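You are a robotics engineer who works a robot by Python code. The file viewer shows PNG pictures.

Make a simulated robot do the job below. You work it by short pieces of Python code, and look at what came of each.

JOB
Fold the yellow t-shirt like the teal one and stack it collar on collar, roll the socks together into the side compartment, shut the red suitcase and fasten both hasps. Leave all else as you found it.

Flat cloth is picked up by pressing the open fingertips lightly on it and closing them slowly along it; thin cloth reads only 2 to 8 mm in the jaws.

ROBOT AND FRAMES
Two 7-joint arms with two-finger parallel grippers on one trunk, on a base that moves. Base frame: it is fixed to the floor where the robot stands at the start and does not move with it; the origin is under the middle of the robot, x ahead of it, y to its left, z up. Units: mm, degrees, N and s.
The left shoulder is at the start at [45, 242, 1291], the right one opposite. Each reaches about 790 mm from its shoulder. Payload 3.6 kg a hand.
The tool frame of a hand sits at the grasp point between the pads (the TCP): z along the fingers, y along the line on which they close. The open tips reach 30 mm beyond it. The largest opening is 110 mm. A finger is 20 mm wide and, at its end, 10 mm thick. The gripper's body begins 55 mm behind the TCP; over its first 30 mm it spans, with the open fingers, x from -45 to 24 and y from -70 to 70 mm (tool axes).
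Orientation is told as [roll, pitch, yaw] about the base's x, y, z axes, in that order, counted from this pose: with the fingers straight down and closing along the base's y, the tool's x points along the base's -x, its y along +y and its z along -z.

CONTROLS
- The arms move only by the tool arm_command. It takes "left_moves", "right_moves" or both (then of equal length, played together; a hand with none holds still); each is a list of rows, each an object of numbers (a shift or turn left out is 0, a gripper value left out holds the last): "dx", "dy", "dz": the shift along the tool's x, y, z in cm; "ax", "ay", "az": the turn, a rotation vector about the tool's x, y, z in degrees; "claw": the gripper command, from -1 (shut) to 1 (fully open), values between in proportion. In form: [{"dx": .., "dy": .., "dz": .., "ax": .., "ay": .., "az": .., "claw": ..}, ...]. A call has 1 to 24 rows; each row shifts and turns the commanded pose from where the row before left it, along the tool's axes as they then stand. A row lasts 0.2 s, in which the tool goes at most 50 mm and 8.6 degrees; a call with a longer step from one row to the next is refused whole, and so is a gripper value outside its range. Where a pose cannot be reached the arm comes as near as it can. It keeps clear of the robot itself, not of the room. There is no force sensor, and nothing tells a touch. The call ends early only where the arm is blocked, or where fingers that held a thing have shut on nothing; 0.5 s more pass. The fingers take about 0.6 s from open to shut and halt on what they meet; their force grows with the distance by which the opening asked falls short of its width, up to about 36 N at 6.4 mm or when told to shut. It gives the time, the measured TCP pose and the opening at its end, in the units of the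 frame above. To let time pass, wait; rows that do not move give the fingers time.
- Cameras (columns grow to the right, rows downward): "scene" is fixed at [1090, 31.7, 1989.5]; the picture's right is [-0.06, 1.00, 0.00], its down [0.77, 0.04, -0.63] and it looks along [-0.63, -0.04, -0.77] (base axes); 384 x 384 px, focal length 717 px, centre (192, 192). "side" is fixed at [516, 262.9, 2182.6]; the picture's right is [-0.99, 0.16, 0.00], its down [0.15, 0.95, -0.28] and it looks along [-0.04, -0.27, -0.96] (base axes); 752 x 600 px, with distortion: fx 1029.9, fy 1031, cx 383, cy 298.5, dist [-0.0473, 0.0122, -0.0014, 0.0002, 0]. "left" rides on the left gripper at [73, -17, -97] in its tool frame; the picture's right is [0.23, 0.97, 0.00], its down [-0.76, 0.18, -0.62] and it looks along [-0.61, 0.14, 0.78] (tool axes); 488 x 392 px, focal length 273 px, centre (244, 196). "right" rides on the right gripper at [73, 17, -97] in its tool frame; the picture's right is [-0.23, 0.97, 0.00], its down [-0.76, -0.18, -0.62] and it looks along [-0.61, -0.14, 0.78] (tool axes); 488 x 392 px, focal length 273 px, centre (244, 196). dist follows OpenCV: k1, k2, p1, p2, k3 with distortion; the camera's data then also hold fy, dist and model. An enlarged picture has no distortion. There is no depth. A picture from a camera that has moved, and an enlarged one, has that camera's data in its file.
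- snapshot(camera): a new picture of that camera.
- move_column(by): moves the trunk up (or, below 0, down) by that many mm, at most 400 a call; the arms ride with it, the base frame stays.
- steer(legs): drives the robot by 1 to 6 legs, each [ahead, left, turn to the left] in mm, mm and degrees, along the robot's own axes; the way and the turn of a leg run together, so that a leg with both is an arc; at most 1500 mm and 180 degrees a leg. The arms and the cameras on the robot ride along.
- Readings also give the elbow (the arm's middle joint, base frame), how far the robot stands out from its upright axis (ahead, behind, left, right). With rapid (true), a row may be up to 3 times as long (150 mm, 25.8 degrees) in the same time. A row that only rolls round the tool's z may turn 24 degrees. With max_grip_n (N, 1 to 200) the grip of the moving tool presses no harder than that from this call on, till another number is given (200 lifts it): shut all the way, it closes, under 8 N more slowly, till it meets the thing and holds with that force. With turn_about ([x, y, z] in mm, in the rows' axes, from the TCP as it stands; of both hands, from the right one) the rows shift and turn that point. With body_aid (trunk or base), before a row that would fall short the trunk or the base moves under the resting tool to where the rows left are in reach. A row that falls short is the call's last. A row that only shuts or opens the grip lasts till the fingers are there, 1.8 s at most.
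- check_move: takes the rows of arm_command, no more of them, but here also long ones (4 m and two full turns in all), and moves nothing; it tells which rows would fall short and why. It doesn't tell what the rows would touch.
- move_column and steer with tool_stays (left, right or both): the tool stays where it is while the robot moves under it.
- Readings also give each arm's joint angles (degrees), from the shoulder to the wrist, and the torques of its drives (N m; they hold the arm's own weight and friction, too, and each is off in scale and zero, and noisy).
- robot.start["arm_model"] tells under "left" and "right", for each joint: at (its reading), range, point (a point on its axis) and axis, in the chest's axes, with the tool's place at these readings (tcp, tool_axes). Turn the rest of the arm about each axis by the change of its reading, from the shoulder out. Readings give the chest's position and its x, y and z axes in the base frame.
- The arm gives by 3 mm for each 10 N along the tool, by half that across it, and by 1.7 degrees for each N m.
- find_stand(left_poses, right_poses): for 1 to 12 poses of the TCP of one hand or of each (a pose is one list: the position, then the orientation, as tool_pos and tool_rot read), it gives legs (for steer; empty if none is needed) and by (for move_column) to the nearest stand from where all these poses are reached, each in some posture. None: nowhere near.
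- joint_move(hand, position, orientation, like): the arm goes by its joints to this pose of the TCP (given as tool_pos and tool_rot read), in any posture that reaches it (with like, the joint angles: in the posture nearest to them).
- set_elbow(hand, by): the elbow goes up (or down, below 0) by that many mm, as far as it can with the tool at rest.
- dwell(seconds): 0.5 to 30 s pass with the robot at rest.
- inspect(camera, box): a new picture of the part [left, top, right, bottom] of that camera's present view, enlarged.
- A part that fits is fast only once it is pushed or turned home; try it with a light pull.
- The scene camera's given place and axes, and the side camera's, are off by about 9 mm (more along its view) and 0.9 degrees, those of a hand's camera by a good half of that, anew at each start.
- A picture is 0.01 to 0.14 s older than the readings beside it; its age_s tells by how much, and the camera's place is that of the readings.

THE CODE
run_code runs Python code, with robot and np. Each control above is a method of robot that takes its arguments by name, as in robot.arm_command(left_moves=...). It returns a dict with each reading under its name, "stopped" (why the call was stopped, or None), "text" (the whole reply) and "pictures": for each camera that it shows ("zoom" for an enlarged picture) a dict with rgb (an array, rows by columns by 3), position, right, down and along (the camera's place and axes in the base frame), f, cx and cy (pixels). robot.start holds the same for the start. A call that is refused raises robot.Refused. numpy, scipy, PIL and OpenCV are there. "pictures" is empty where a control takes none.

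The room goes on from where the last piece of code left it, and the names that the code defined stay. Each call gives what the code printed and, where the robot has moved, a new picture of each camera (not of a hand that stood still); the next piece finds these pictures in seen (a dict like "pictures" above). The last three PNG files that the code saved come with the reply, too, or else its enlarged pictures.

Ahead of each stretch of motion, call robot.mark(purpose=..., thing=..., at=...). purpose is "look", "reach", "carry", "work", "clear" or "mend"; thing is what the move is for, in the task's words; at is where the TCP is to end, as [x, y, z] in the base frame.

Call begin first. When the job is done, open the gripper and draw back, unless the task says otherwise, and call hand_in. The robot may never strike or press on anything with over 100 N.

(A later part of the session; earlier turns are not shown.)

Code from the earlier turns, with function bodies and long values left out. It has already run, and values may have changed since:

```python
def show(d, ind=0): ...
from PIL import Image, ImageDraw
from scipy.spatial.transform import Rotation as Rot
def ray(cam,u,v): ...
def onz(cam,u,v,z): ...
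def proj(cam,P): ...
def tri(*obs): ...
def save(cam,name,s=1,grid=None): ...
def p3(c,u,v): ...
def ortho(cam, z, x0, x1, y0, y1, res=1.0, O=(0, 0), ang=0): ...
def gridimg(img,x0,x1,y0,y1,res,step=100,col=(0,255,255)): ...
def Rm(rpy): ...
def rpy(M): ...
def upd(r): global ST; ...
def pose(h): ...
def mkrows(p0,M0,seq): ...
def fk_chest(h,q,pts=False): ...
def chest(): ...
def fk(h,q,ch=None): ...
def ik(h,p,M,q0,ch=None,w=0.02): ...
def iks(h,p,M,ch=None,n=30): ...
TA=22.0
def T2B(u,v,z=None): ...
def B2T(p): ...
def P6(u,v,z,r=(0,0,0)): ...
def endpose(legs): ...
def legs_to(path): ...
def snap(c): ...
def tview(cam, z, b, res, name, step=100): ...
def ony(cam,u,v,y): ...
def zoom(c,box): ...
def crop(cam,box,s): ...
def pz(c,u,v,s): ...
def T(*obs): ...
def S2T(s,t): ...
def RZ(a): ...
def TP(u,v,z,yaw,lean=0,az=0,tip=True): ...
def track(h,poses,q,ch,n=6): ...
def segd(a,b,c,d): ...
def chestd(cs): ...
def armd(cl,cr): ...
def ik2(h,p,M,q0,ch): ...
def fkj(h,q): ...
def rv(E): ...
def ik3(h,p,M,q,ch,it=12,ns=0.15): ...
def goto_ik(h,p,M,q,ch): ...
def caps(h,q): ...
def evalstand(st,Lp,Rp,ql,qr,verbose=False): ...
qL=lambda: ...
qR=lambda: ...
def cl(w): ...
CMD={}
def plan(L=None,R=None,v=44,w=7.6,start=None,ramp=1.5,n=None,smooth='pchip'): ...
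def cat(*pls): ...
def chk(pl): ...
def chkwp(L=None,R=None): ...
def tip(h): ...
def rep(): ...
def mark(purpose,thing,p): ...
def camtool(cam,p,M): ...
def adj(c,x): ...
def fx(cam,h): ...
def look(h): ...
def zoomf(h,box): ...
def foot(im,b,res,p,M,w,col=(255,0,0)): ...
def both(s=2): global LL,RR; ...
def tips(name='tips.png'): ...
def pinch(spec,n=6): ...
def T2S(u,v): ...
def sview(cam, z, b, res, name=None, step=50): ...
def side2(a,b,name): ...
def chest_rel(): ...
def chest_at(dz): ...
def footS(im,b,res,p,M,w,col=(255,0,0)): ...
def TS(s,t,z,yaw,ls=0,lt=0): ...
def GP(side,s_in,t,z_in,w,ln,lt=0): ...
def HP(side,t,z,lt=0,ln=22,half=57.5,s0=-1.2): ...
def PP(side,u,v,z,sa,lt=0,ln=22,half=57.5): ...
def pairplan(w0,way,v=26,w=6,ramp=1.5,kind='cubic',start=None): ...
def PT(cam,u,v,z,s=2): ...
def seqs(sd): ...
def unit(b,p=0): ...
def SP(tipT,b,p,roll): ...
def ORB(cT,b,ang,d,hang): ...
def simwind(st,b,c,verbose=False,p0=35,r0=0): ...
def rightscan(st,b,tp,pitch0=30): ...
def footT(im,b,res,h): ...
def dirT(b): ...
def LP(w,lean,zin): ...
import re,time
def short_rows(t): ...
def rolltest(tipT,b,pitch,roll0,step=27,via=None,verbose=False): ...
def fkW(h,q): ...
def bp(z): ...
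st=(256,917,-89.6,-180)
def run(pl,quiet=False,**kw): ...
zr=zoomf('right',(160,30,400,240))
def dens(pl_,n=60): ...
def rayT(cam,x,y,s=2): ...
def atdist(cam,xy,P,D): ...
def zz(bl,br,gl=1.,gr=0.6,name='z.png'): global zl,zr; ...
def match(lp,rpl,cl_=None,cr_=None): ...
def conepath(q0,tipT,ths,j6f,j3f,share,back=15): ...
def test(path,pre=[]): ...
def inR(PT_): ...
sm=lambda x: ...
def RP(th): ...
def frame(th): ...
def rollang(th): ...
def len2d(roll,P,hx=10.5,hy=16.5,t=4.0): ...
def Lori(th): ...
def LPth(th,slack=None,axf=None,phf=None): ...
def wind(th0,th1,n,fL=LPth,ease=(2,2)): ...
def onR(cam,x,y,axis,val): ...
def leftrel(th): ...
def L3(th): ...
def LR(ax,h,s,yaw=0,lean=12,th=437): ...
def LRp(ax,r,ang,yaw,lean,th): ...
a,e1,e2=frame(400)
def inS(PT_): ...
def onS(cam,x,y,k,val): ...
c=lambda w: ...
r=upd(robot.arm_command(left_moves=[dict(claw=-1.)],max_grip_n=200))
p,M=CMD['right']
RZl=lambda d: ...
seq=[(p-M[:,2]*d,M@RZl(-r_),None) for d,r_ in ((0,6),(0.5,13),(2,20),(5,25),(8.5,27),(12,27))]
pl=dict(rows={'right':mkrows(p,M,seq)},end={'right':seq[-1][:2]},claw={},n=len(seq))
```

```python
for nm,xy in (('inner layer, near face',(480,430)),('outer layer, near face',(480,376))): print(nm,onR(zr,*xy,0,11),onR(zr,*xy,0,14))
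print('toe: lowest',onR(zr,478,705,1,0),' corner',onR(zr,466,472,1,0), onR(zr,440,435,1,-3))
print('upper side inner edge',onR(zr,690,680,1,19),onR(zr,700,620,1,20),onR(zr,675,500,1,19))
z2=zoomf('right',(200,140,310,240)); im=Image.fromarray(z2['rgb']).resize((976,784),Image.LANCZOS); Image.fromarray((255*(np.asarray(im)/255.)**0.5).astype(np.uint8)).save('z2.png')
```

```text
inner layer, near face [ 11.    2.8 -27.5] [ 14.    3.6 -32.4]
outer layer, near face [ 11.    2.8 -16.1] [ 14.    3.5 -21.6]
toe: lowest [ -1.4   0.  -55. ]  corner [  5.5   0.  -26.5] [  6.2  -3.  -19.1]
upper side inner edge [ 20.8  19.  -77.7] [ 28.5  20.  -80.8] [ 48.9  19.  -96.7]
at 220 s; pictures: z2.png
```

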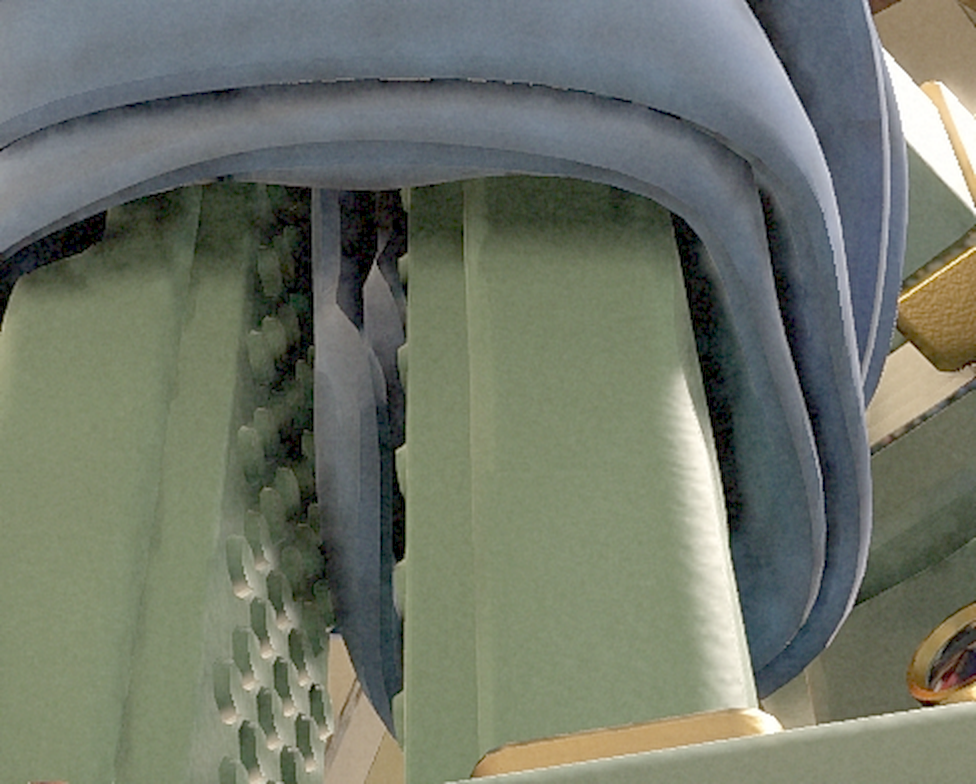

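```python
p,M=CMD['right']; c11=float(cl(11.2))
seq=[(p-M[:,2]*d,M@RZl(-r_),c11) for d,r_ in ((0,3),(0,6),(2,8),(5,8),(8.5,8),(12,8))]
pl=dict(rows={'right':mkrows(p,M,seq)},end={'right':seq[-1][:2]},claw={'right':c11},n=len(seq))
run(pl); zz((150,80,330,260),(140,60,350,250))
```

```text
left tip [258.  420.6 864.6] rot [  3.   -6.6 162.4] w 6.6 q [  93   17  -83   95  116 -107    4] err [-0.5  1.3 -0. ]
right tip [221.3 436.1 892.2] rot [ 71.8 -69.5 -90.6] w 11.6 q [ 69  54 -88 116  10  12  63] err [-0.5  0.6 -0.4]
at 221 s; pictures: scene, right, side, z.png
```

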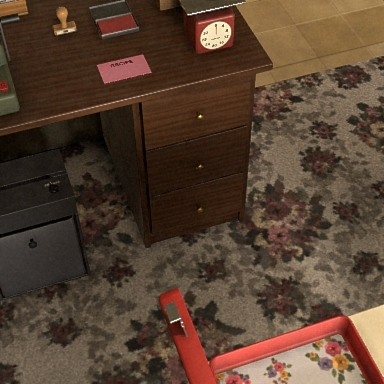

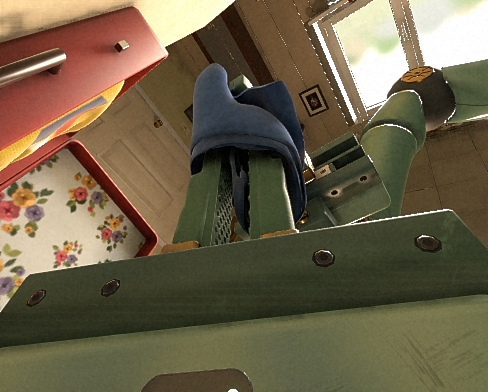

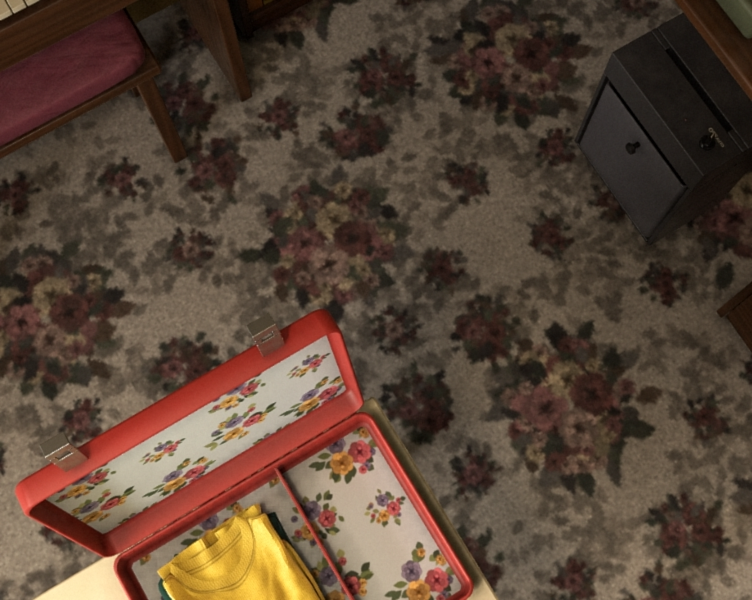

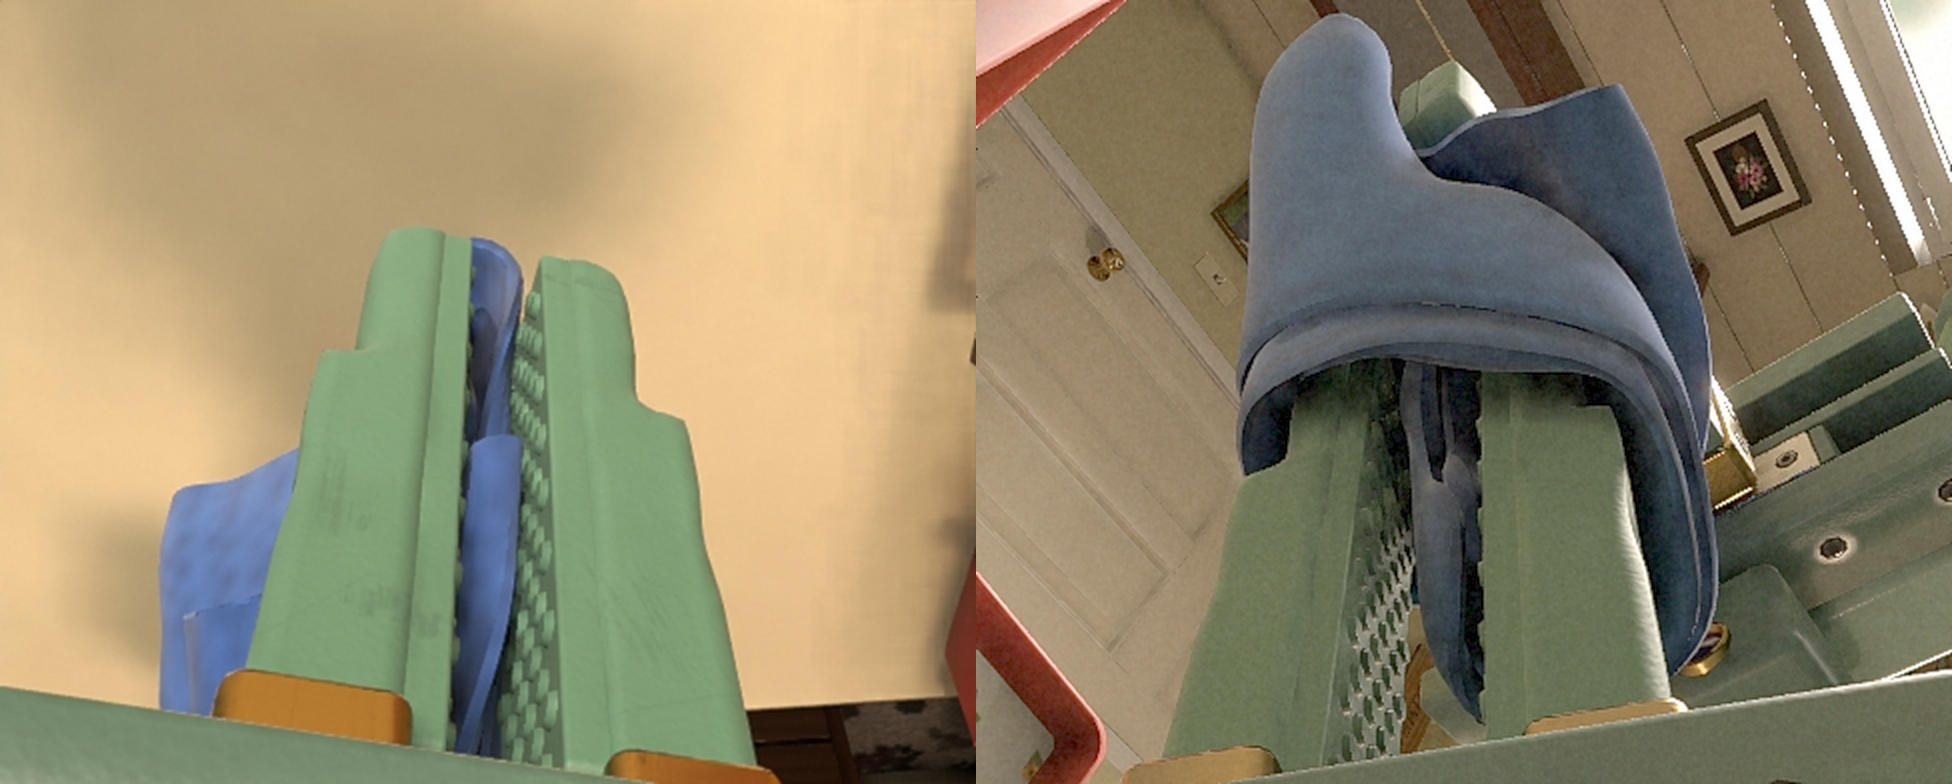

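```python
p,M=CMD['right']
seq=[(p-M[:,2]*d-e1*h-e2*s,M,None) for d,h,s in ((0,3,0.5),(1,6,1),(4,8,1.5),(8,9,2),(12,9,2))]
pl=dict(rows={'right':mkrows(p,M,seq)},end={'right':seq[-1][:2]},claw={},n=len(seq))
run(pl); zz((120,80,330,260),(140,50,350,240))
```

```text
left tip [258.1 420.6 864.6] rot [  3.   -6.6 162.4] w 6.6 q [  93   17  -83   95  116 -107    4] err [-0.4  1.3 -0. ]
right tip [208.3 437.8 885.4] rot [ 71.9 -69.5 -90.7] w 11.6 q [ 68  56 -88 115   9  16  62] err [-0.5  0.3  0.4]
at 223 s; pictures: scene, right, side, z.png
```

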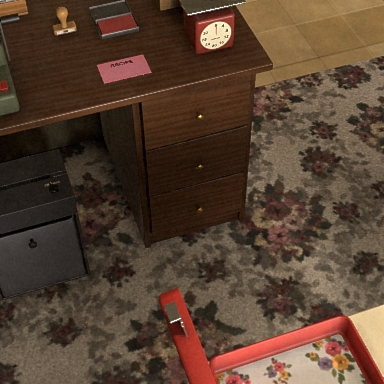

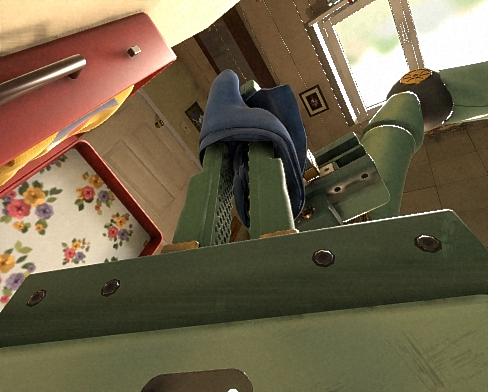

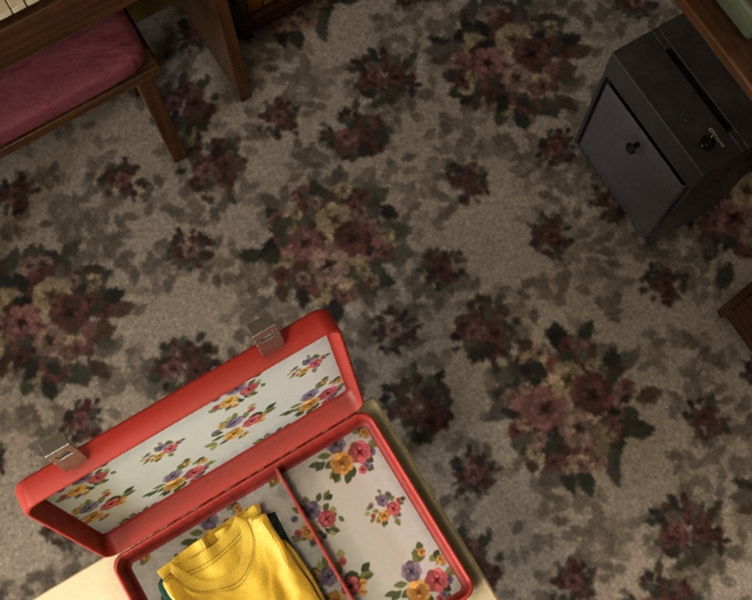

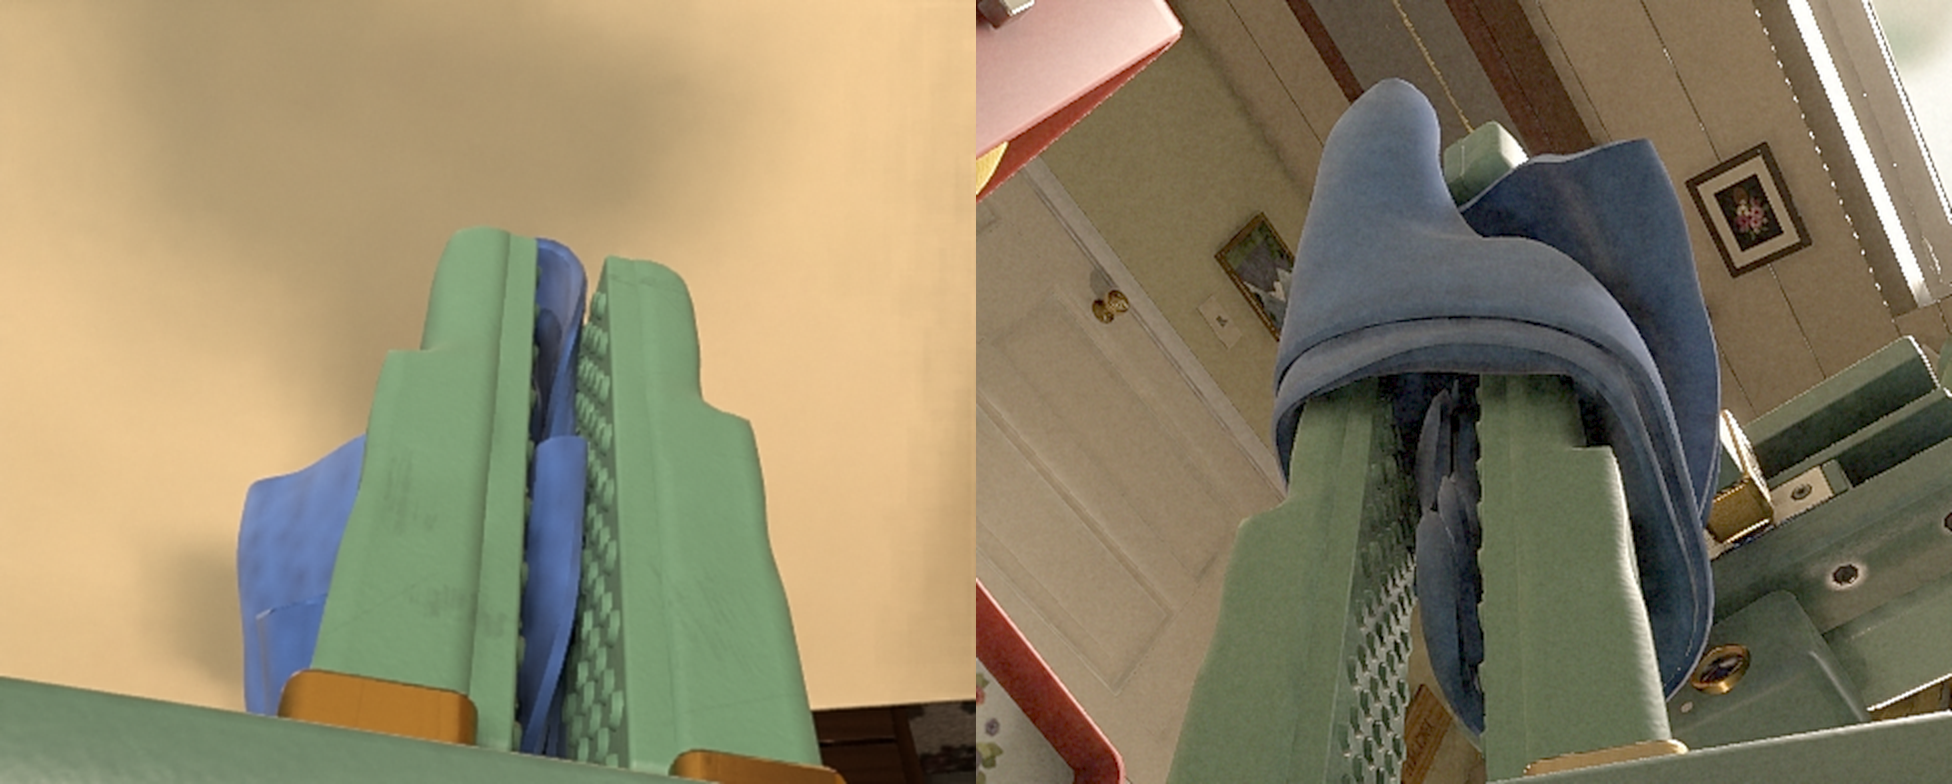

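```python
pR,MR=CMD['right']; pLc,MLc=CMD['left']; ch=chest()
Cc=pLc+30*MLc[:,2]+23*e1          # centre of the roll's held end
def tilt(t,ang=70,yawd=12,shift=(0,5,30),push=31,up=9,tw=8,tp=None):
    tp=min(1,t/0.45) if tp is None else tp
    Rg=RZ(yawd*t)@Rot.from_rotvec(e2*np.radians(ang*t)).as_matrix()
    sh=RZ(TA)@np.array(shift)*t
    pr=pR+MR[:,2]*push*tp+e1*up*tp+e2*2*tp; Mr=MR@RZl(tw*tp)
    return (Cc+sh+Rg@(pLc-Cc),Rg@MLc),(Cc+sh+Rg@(pr-Cc),Rg@Mr)
W_=[tilt(t) for t in (0.15,0.3,0.45,0.6,0.8,1.0)]
for l,r_ in W_[-1:]:
    print('left tips',B2T(l[0]+30*l[1][:,2]).round(),np.round(bp(l[1][:,2])),'cam',B2T(l[0]+l[1]@np.array([73,-17,-97])).round(),'right tips',B2T(r_[0]+30*r_[1][:,2]).round(),np.round(bp(r_[1][:,2])))
print(evalstand(st,[w[0] for w in W_],[w[1] for w in W_],qL(),qR(),True))
pl=plan([w[0] for w in W_],[w[1] for w in W_],v=14,w=6,start=CMD,ramp=2); t=chk(pl)
```

```text
left tips [238. 426. 912.] [178.  13.] cam [379. 436. 870.] right tips [256. 428. 940.] [-5. 77.]
[  88.   20.  -77.   96.  115. -100.   -2.] 0.0 [  96.   54. -110.  119.   10.    8.   79.] 0.0 chest 205 arms 18
[ 83.  24. -71.  98. 115. -94.  -7.] 0.0 [ 118.   45. -128.  119.   15.    5.   92.] 0.0 chest 202 arms 8
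[ 77.  27. -65.  99. 115. -86. -13.] 0.0 [ 133.   32. -140.  117.   18.    7.  104.] 0.0 chest 201 arms -2
[ 70.  30. -59. 100. 116. -79. -20.] 0.0 [ 143.   20. -146.  114.    7.   14.  121.] 0.0 chest 199 arms -2
[ 61.  31. -52. 100. 120. -71. -30.] 0.0 [ 149.   10. -145.  108.  -21.   28.  148.] 0.0 chest 192 arms -2
[ 51.  30. -45.  99. 126. -65. -42.] 0.0 [ 150.    1. -142.  100.  -35.   45.  156.] 0.0 chest 179 arms -2
err 0 0 margin 38 1 chest 179 arms -2
14 rows: every row is in reach
at 226 s; pictures: scene, side
```

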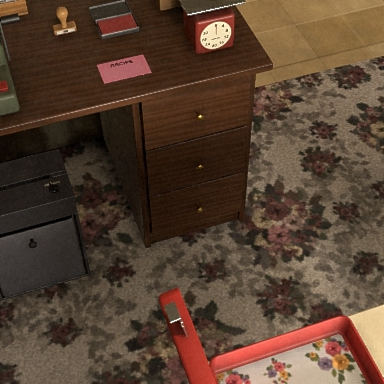

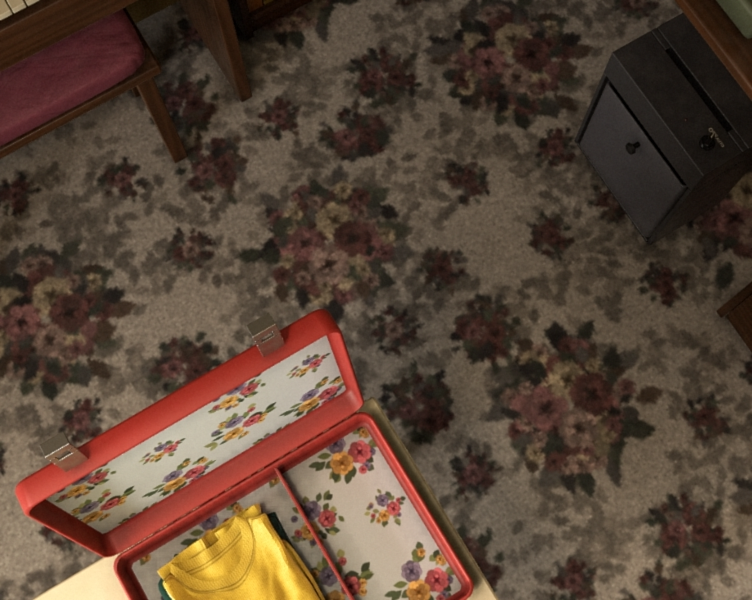

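```python
def tilt2(ang,yawd,t,tp,shift=(0,5,30),push=31,up=9,tw=8):
    Rg=RZ(yawd)@Rot.from_rotvec(e2*np.radians(ang)).as_matrix()
    sh=RZ(TA)@np.array(shift)*t
    pr=pR+MR[:,2]*push*tp+e1*up*tp+e2*2*tp; Mr=MR@RZl(tw*tp)
    return (Cc+sh+Rg@(pLc-Cc),Rg@MLc),(Cc+sh+Rg@(pr-Cc),Rg@Mr)
for keys in ([(3,10,.15,.4),(10,20,.3,.8),(22,25,.45,1),(38,25,.6,1),(54,22,.8,1),(68,18,1,1)],
             [(0,12,.15,.4),(5,26,.3,.8),(18,33,.45,1),(36,33,.6,1),(54,30,.8,1),(68,25,1,1)]):
    W_=[tilt2(*k) for k in keys]
    print(evalstand(st,[w[0] for w in W_],[w[1] for w in W_],qL(),qR(),True))
    pl=plan([w[0] for w in W_],[w[1] for w in W_],v=14,w=6.5,start=CMD,ramp=2); t=chk(pl)
```

```text
[  93.   18.  -82.   96.  114. -103.   12.] 0.0 [  88.   52. -105.  107.    2.   28.   73.] 0.0 chest 216 arms 16
[ 91.  22. -80. 100. 110. -97.  19.] 0.0 [ 103.   44. -116.  101.   -6.   39.   84.] 0.0 chest 211 arms 4
[ 84.  27. -74. 107. 102. -86.  18.] 0.0 [ 115.   38. -123.  100.  -17.   40.  100.] 0.0 chest 208 arms -2
[ 73.  33. -66. 111.  96. -71.   6.] 0.0 [ 128.   30. -130.  102.  -30.   38.  122.] 0.0 chest 209 arms -2
[ 62.  36. -57. 110. 102. -57. -15.] 0.0 [ 138.   20. -133.  103.  -43.   42.  145.] 0.0 chest 208 arms -2
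[ 53.  34. -50. 105. 118. -54. -38.] 0.0 [ 144.    9. -135.   99.  -49.   50.  157.] 0.0 chest 196 arms -2
err 0 0 margin 33 12 chest 196 arms -2
15 rows: every row is in reach
[  95.   16.  -84.   95.  115. -105.   16.] 0.0 [  85.   51. -102.  104.    0.   35.   70.] 0.0 chest 214 arms 16
[  95.   19.  -84.   99.  111. -100.   29.] 0.0 [  97.   42. -112.   92.  -11.   53.   77.] 0.0 chest 209 arms 4
[ 89.  26. -79. 107. 100. -88.  31.] 0.0 [ 109.   36. -119.   90.  -20.   56.   90.] 0.0 chest 200 arms -2
[ 76.  34. -70. 114.  88. -71.  21.] 0.0 [ 122.   30. -125.   95.  -34.   50.  112.] 0.0 chest 202 arms -2
[ 64.  38. -62. 115.  87. -50.  -0.] 0.0 [ 133.   21. -128.   98.  -48.   51.  136.] 0.0 chest 205 arms -2
[ 55.  38. -56. 110. 107. -40. -31.] 0.0 [ 139.   12. -129.   97.  -57.   57.  151.] 0.0 chest 200 arms -2
err 0 0 margin 29 18 chest 200 arms -2
17 rows: every row is in reach
at 226 s; pictures: scene, side
```

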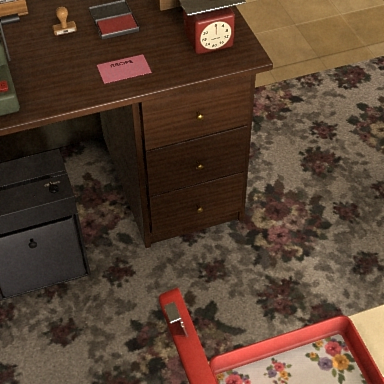

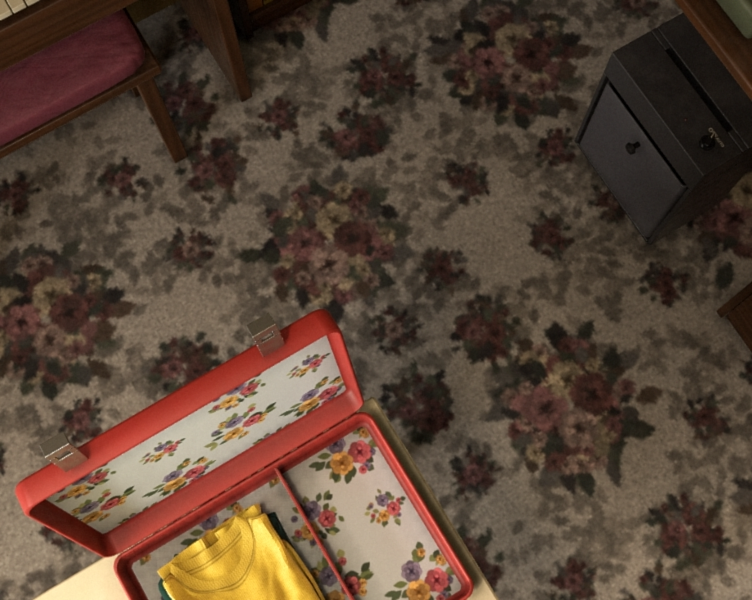

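```python
for keys in ([(2,-7,.15,.4),(9,-13,.3,.8),(22,-14,.45,1),(38,-10,.6,1),(54,-3,.8,1),(68,4,1,1)],
             [(0,-9,.15,.4),(6,-18,.3,.8),(20,-21,.45,1),(38,-17,.6,1),(54,-9,.8,1),(68,0,1,1)]):
    W_=[tilt2(*k) for k in keys]
    print(evalstand(st,[w[0] for w in W_],[w[1] for w in W_],qL(),qR(),True))
    pl=plan([w[0] for w in W_],[w[1] for w in W_],v=14,w=6.5,start=CMD,ramp=2); t=chk(pl)
    print([B2T(w[0][0]+w[0][1]@np.array([73,-17,-97])).round().tolist() for w in W_])
```

```text
[  92.   16.  -80.   93.  117. -107.   -5.] 0.0 [ 60.  56. -78. 122.  17.  -2.  65.] 0.0 chest 188 arms 16
[  89.   18.  -76.   92.  121. -106.  -15.] 0.0 [ 62.  53. -75. 129.  26. -25.  74.] 0.0 chest 175 arms 4
[  84.   21.  -69.   90.  126. -102.  -24.] 0.0 [ 79.  49. -83. 131.  48. -43.  78.] 0.0 chest 166 arms -2
[ 76.  24. -62.  88. 131. -95. -31.] 0.0 [ 98.  43. -91. 125.  79. -55.  71.] 0.0 chest 170 arms -2
[ 66.  27. -54.  90. 133. -85. -37.] 0.0 [109.  33. -94. 114. 107. -68.  60.] 0.0 chest 183 arms -2
[ 56.  28. -47.  93. 134. -76. -44.] 0.0 [116.  23. -97. 103. 124. -83.  54.] 0.0 chest 192 arms -2
err 0 0 margin 30 13 chest 166 arms -2
15 rows: every row is in reach
[[350.0, 404.0, 983.0], [357.0, 391.0, 976.0], [370.0, 382.0, 956.0], [382.0, 385.0, 927.0], [386.0, 401.0, 898.0], [381.0, 419.0, 874.0]]
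[  93.   16.  -81.   93.  118. -109.   -5.] 0.0 [ 52.  54. -71. 123.  18.  -3.  61.] 0.0 chest 184 arms 16
[  90.   17.  -77.   91.  121. -109.  -18.] 0.0 [ 46.  48. -61. 131.  22. -31.  72.] 0.0 chest 162 arms 4
[  85.   19.  -70.   87.  129. -107.  -29.] 0.0 [ 60.  44. -65. 134.  44. -58.  81.] 0.0 chest 141 arms -2
[  77.   21.  -62.   83.  136. -102.  -36.] 0.0 [ 79.  39. -70. 128.  76. -77.  81.] 0.0 chest 150 arms -2
[ 67.  24. -53.  85. 139. -94. -39.] 0.0 [ 92.  31. -75. 116. 102. -89.  74.] 0.0 chest 170 arms -2
[ 56.  25. -44.  89. 137. -84. -43.] 0.0 [ 101.   23.  -80.  104.  120. -101.   68.] 0.0 chest 186 arms -2
err 0 0 margin 25 10 chest 141 arms -2
16 rows: every row is in reach
[[347.0, 403.0, 986.0], [351.0, 385.0, 981.0], [362.0, 370.0, 960.0], [376.0, 371.0, 927.0], [383.0, 388.0, 898.0], [381.0, 410.0, 874.0]]
at 226 s; pictures: scene, side
```

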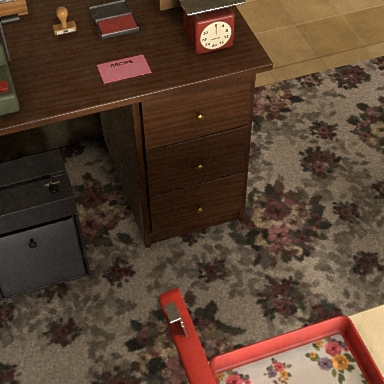

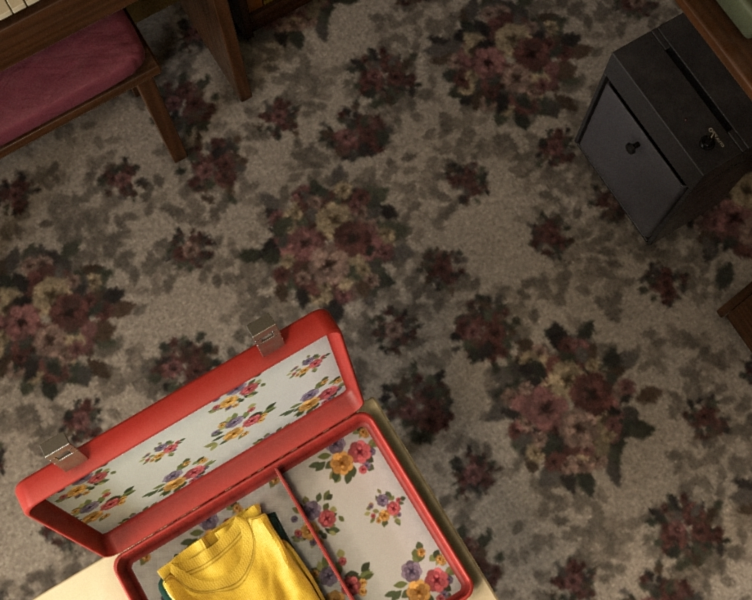

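```python
keys=[(2,-7,.15,.5),(9,-13,.3,1.)]
W_=[tilt2(*k) for k in keys]
pl=plan([w[0] for w in W_],[W_[0][1]+(8.,),W_[1][1]+(8.,)],v=9,w=5,start=CMD,ramp=1.5); 
for r_ in pl['rows']['right']: r_['claw']=float(cl(8))
t=chk(pl)
if 'every row' in t:
    mark('mend','socks',tilt2(68,4,1,1)[1][0]); run(pl); zz((120,80,330,260),(140,50,350,240))
```

```text
7 rows: every row is in reach
left tip [256.1 423.3 874.9] rot [  3.2 -15.6 149.4] w 6.5 q [  89   20  -76   94  120 -106  -15] err [0.8 0.7 0.5]
right tip [243.1 436.2 903.4] rot [ 59.1 -58.5 -93.4] w 7.1 q [ 61  50 -75 128  26 -26  76] err [-0.5  0.7  0.5]
at 228 s; pictures: scene, right, left, side, z.png
```

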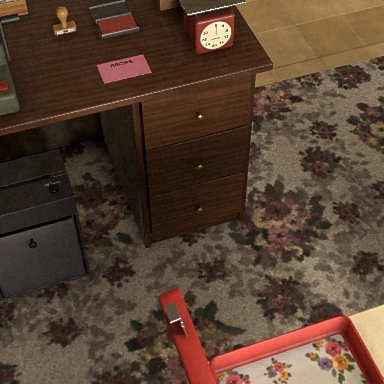

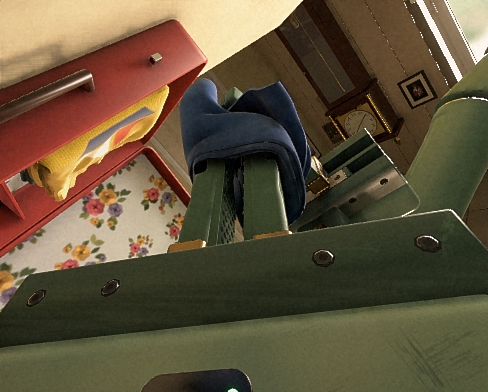

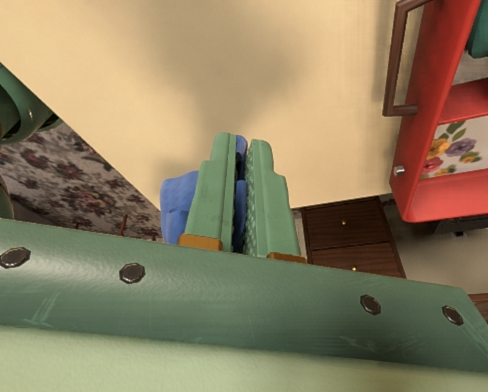

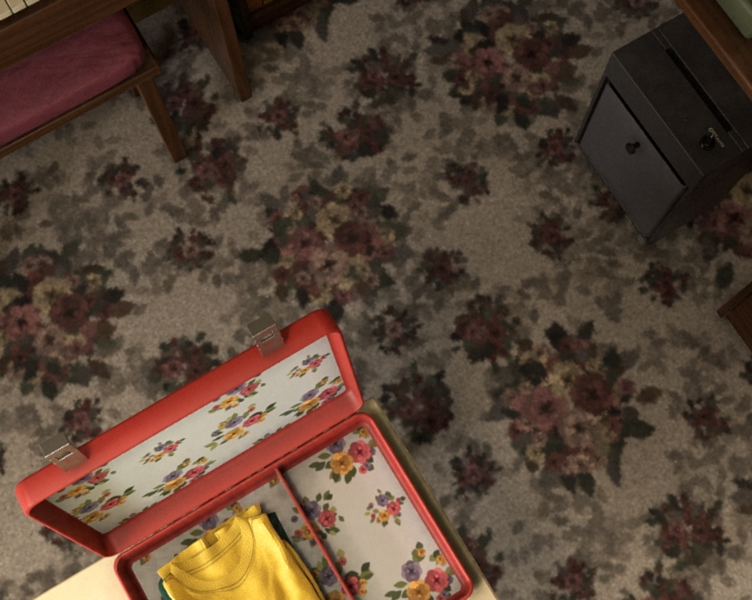

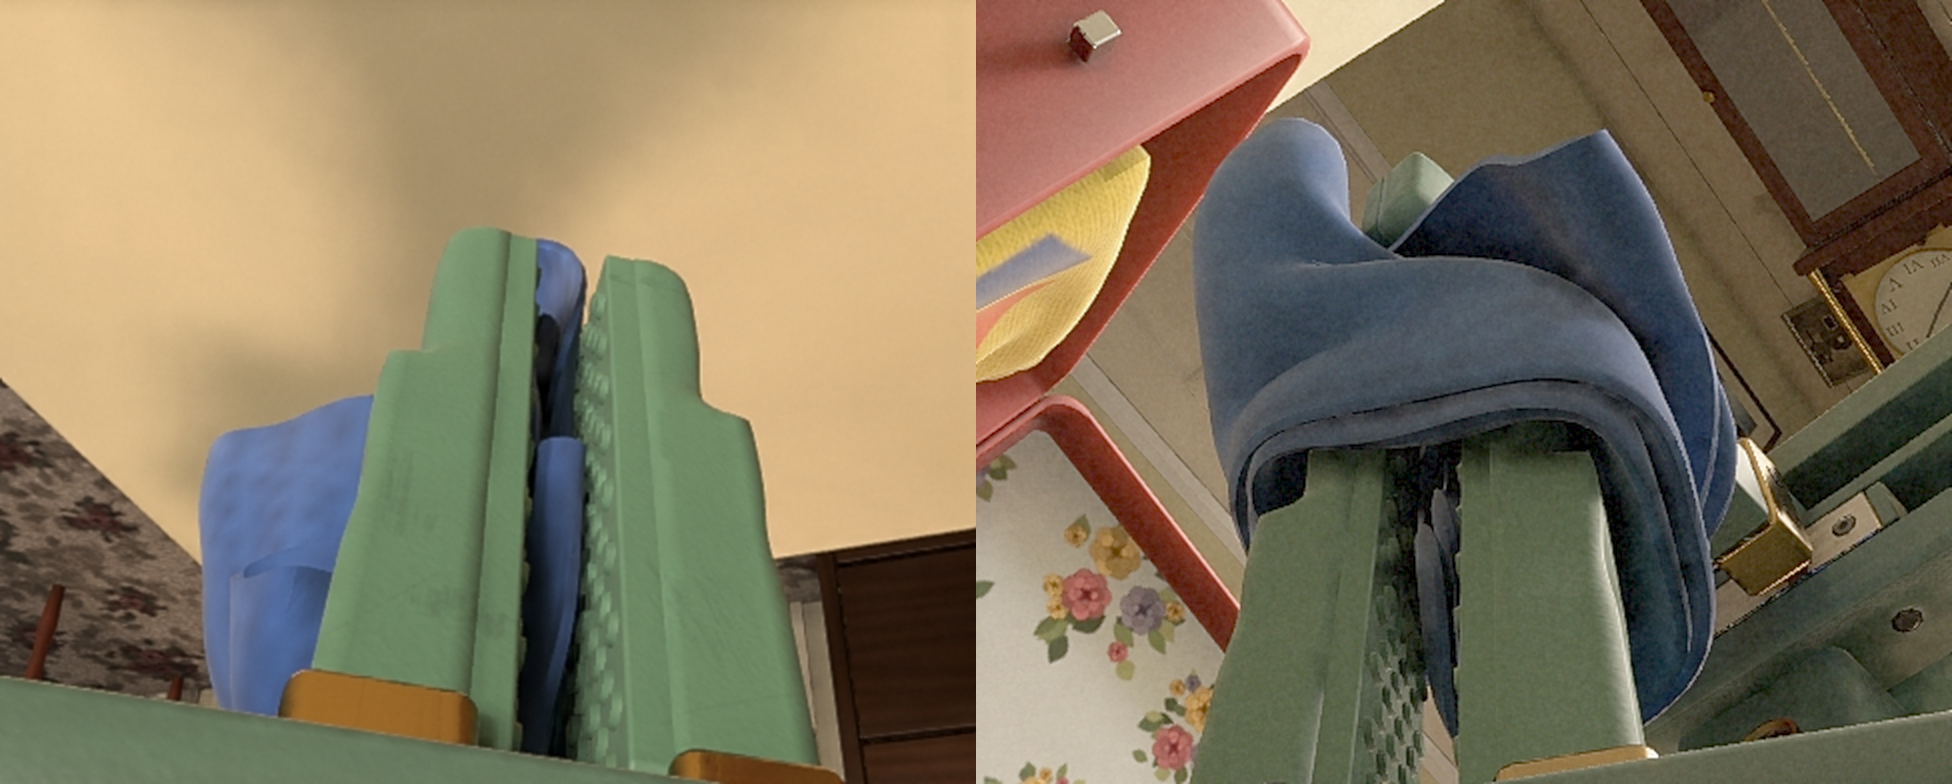

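```python
keys=[(22,-14,.45,1),(38,-10,.6,1),(56,-3,.8,1),(74,4,1,1)]
W_=[tilt2(*k,shift=(0,5,34),push=29) for k in keys]
pl=plan([w[0] for w in W_],[w[1] for w in W_],v=14,w=7,start=CMD,ramp=1.5)
for k,r_ in enumerate(pl['rows']['right']): r_['claw']=float(cl(8 if k<pl['n']-4 else 12))
pl['claw']['right']=float(cl(12))
t=chk(pl)
if 'every row' in t:
    run(pl); zz((120,80,330,260),(140,50,350,240))
```

```text
12 rows: every row is in reach
left tip [239.4 429.6 918.4] rot [  2.5 -80.8 167.1] w 6.5 q [ 52  28 -44  92 139 -75 -49] err [0.5 1.2 0.6]
right tip [257.  429.5 946.7] rot [  4.6  -8.3 -41.6] w 12.1 q [117  18 -98  98 130 -89  56] err [-0.8  0.4  0. ]
at 233 s; pictures: scene, right, left, side, z.png
```

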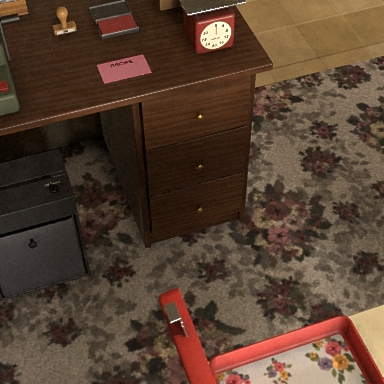

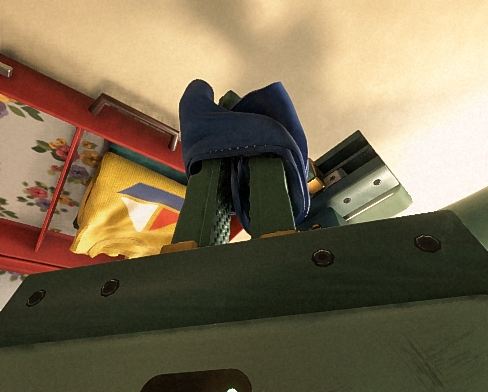

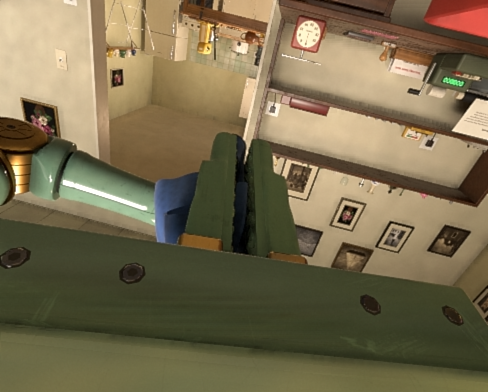

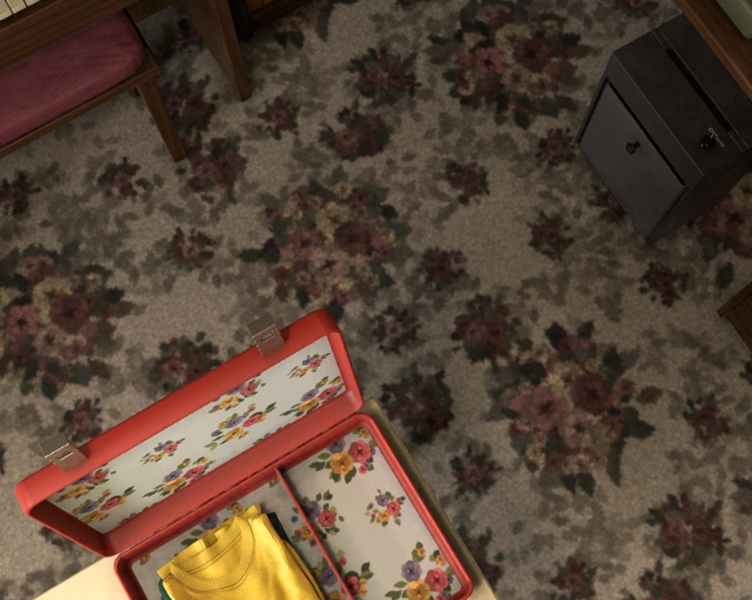

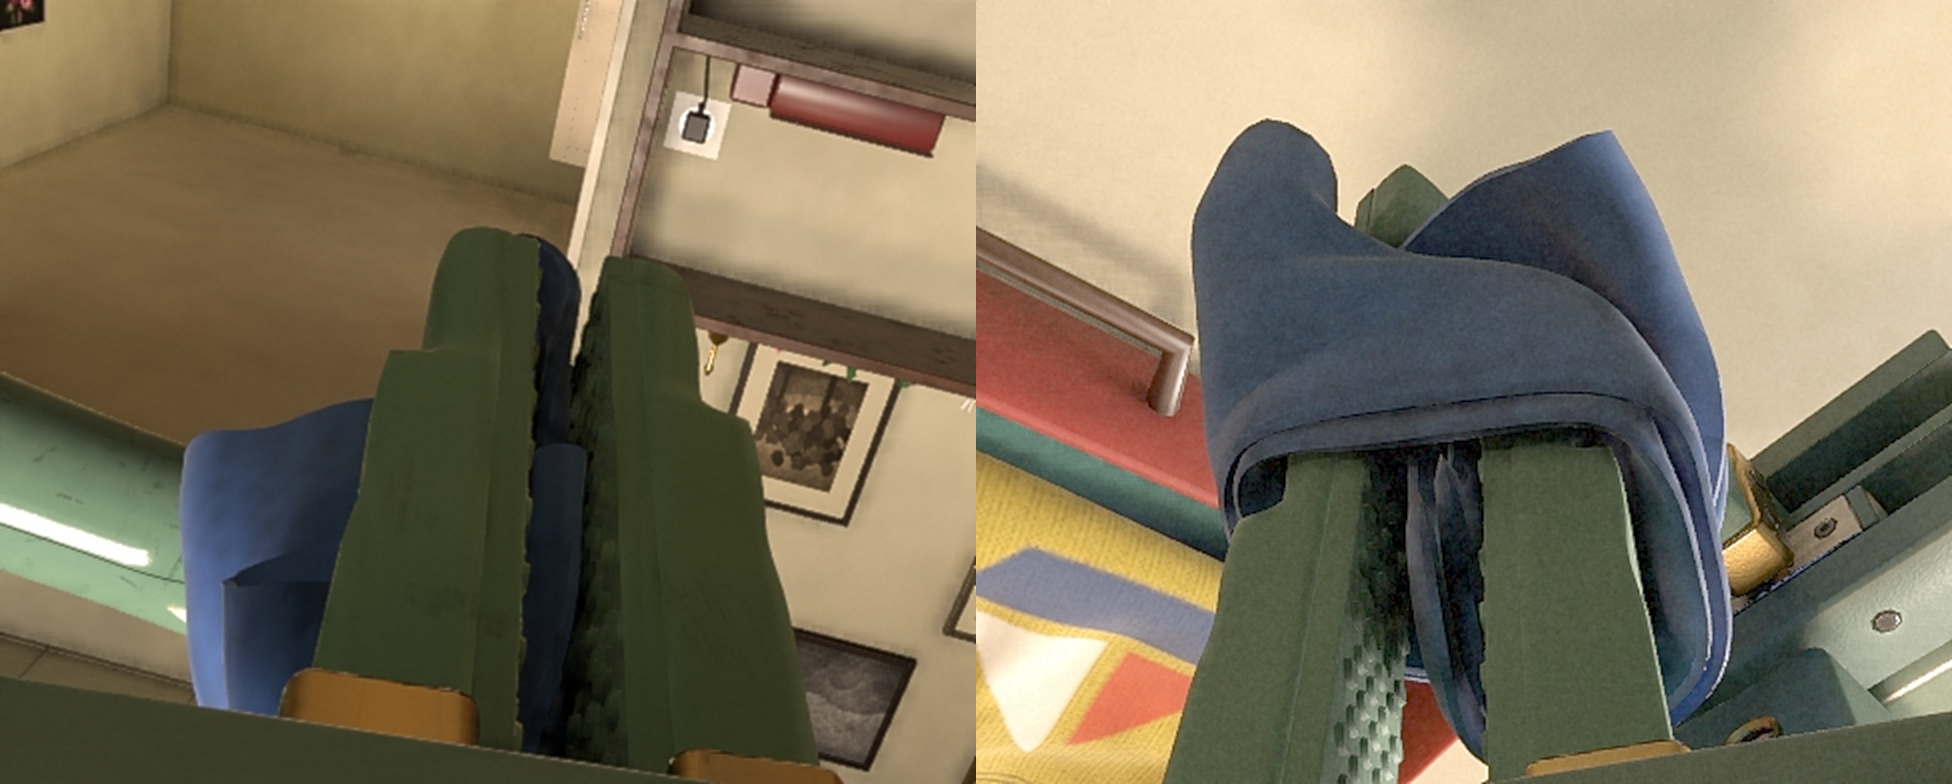

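```python
p,M=CMD['right']
seq=[(p-M[:,2]*d+M[:,0]*x,M,None) for d,x in ((2,.5),(6,1.5),(11,2),(15,2))]
pl=dict(rows={'right':mkrows(p,M,seq)},end={'right':seq[-1][:2]},claw={},n=len(seq))
mark('clear','socks',p-M[:,2]*65)
run(pl); zz((120,80,330,260),(140,50,350,240))
```

```text
left tip [239.5 429.2 918. ] rot [  2.5 -80.8 167.1] w 6.5 q [ 52  27 -44  92 139 -75 -49] err [0.8 0.8 0.2]
right tip [253.6 431.6 961.5] rot [  4.6  -8.5 -41.6] w 12.2 q [119  18 -98  99 132 -90  57] err [-0.5  0.8  0.3]
at 234 s; pictures: scene, right, side, z.png
```

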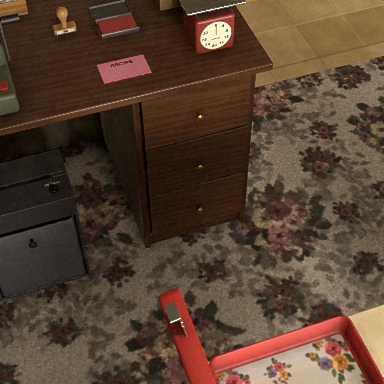

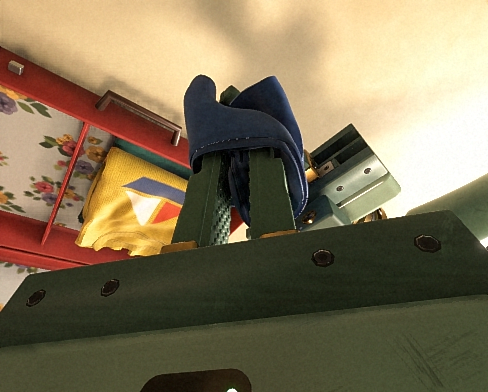

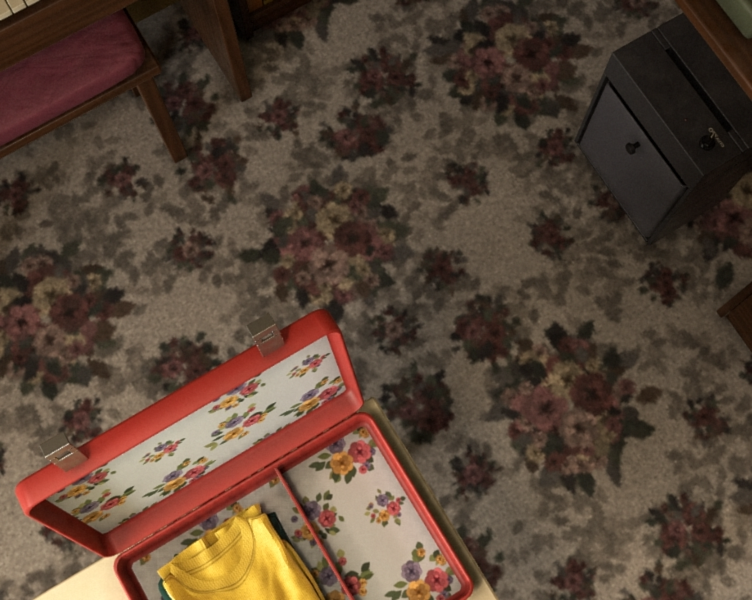

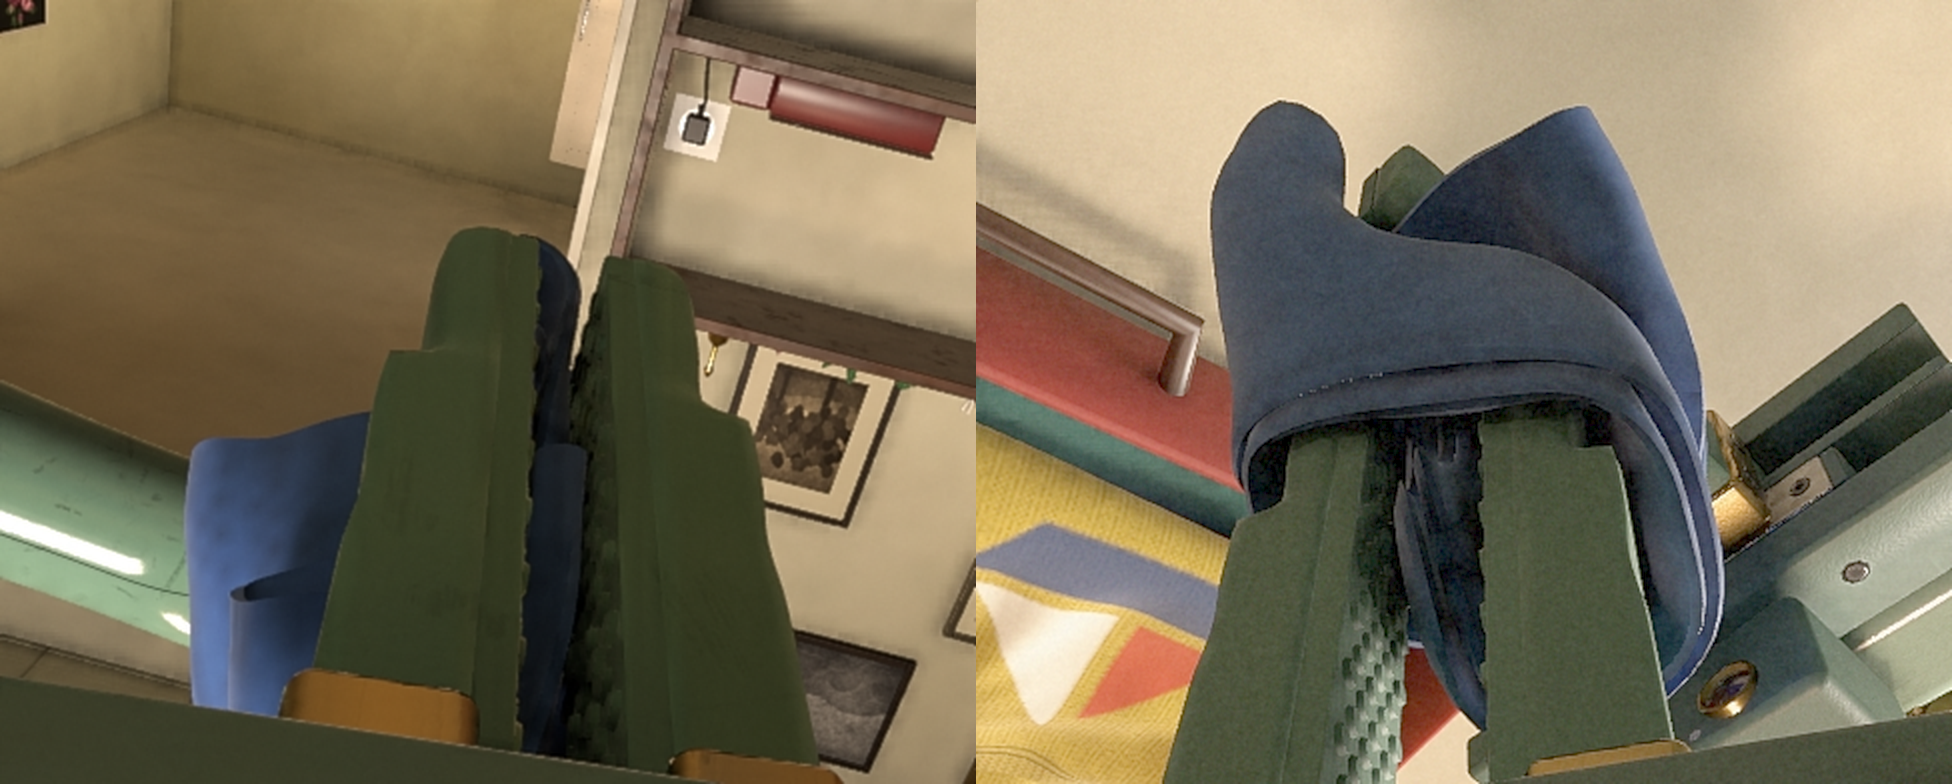

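```python
print(onR(zr,504,762,0,-13),onR(zr,504,728,0,-13))
p,M=CMD['right']
seq=[]
for d,r_,x,w in ((0,-7,-2,9),(0,-14,-4,9),(1,-7,-2,14),(2,0,1,14),(4,7,2,9),(6,0,0,9),(8,-7,-3,14),(10,-14,-4,14),(12,-7,-2,10),(14,0,0,10)):
    seq.append((p-M[:,2]*d+M[:,0]*x,M@RZl(r_),float(cl(w))))
pl=dict(rows={'right':mkrows(p,M,seq)},end={'right':seq[-1][:2]},claw={'right':seq[-1][2]},n=len(seq))
run(pl); zz((120,80,330,260),(140,50,350,240))
```

```text
[-13.    1.  -47.7] [-13.    1.1 -42.8]
left tip [239.6 429.1 917.9] rot [  2.4 -80.7 167.2] w 6.5 q [ 52  28 -44  92 139 -75 -49] err [0.9 0.8 0.1]
right tip [251.4 431.5 974.8] rot [  4.4  -8.3 -41.3] w 9.2 q [120  19 -97  98 134 -92  56] err [-0.2  0.2 -0.2]
at 237 s; pictures: scene, right, side, z.png
```

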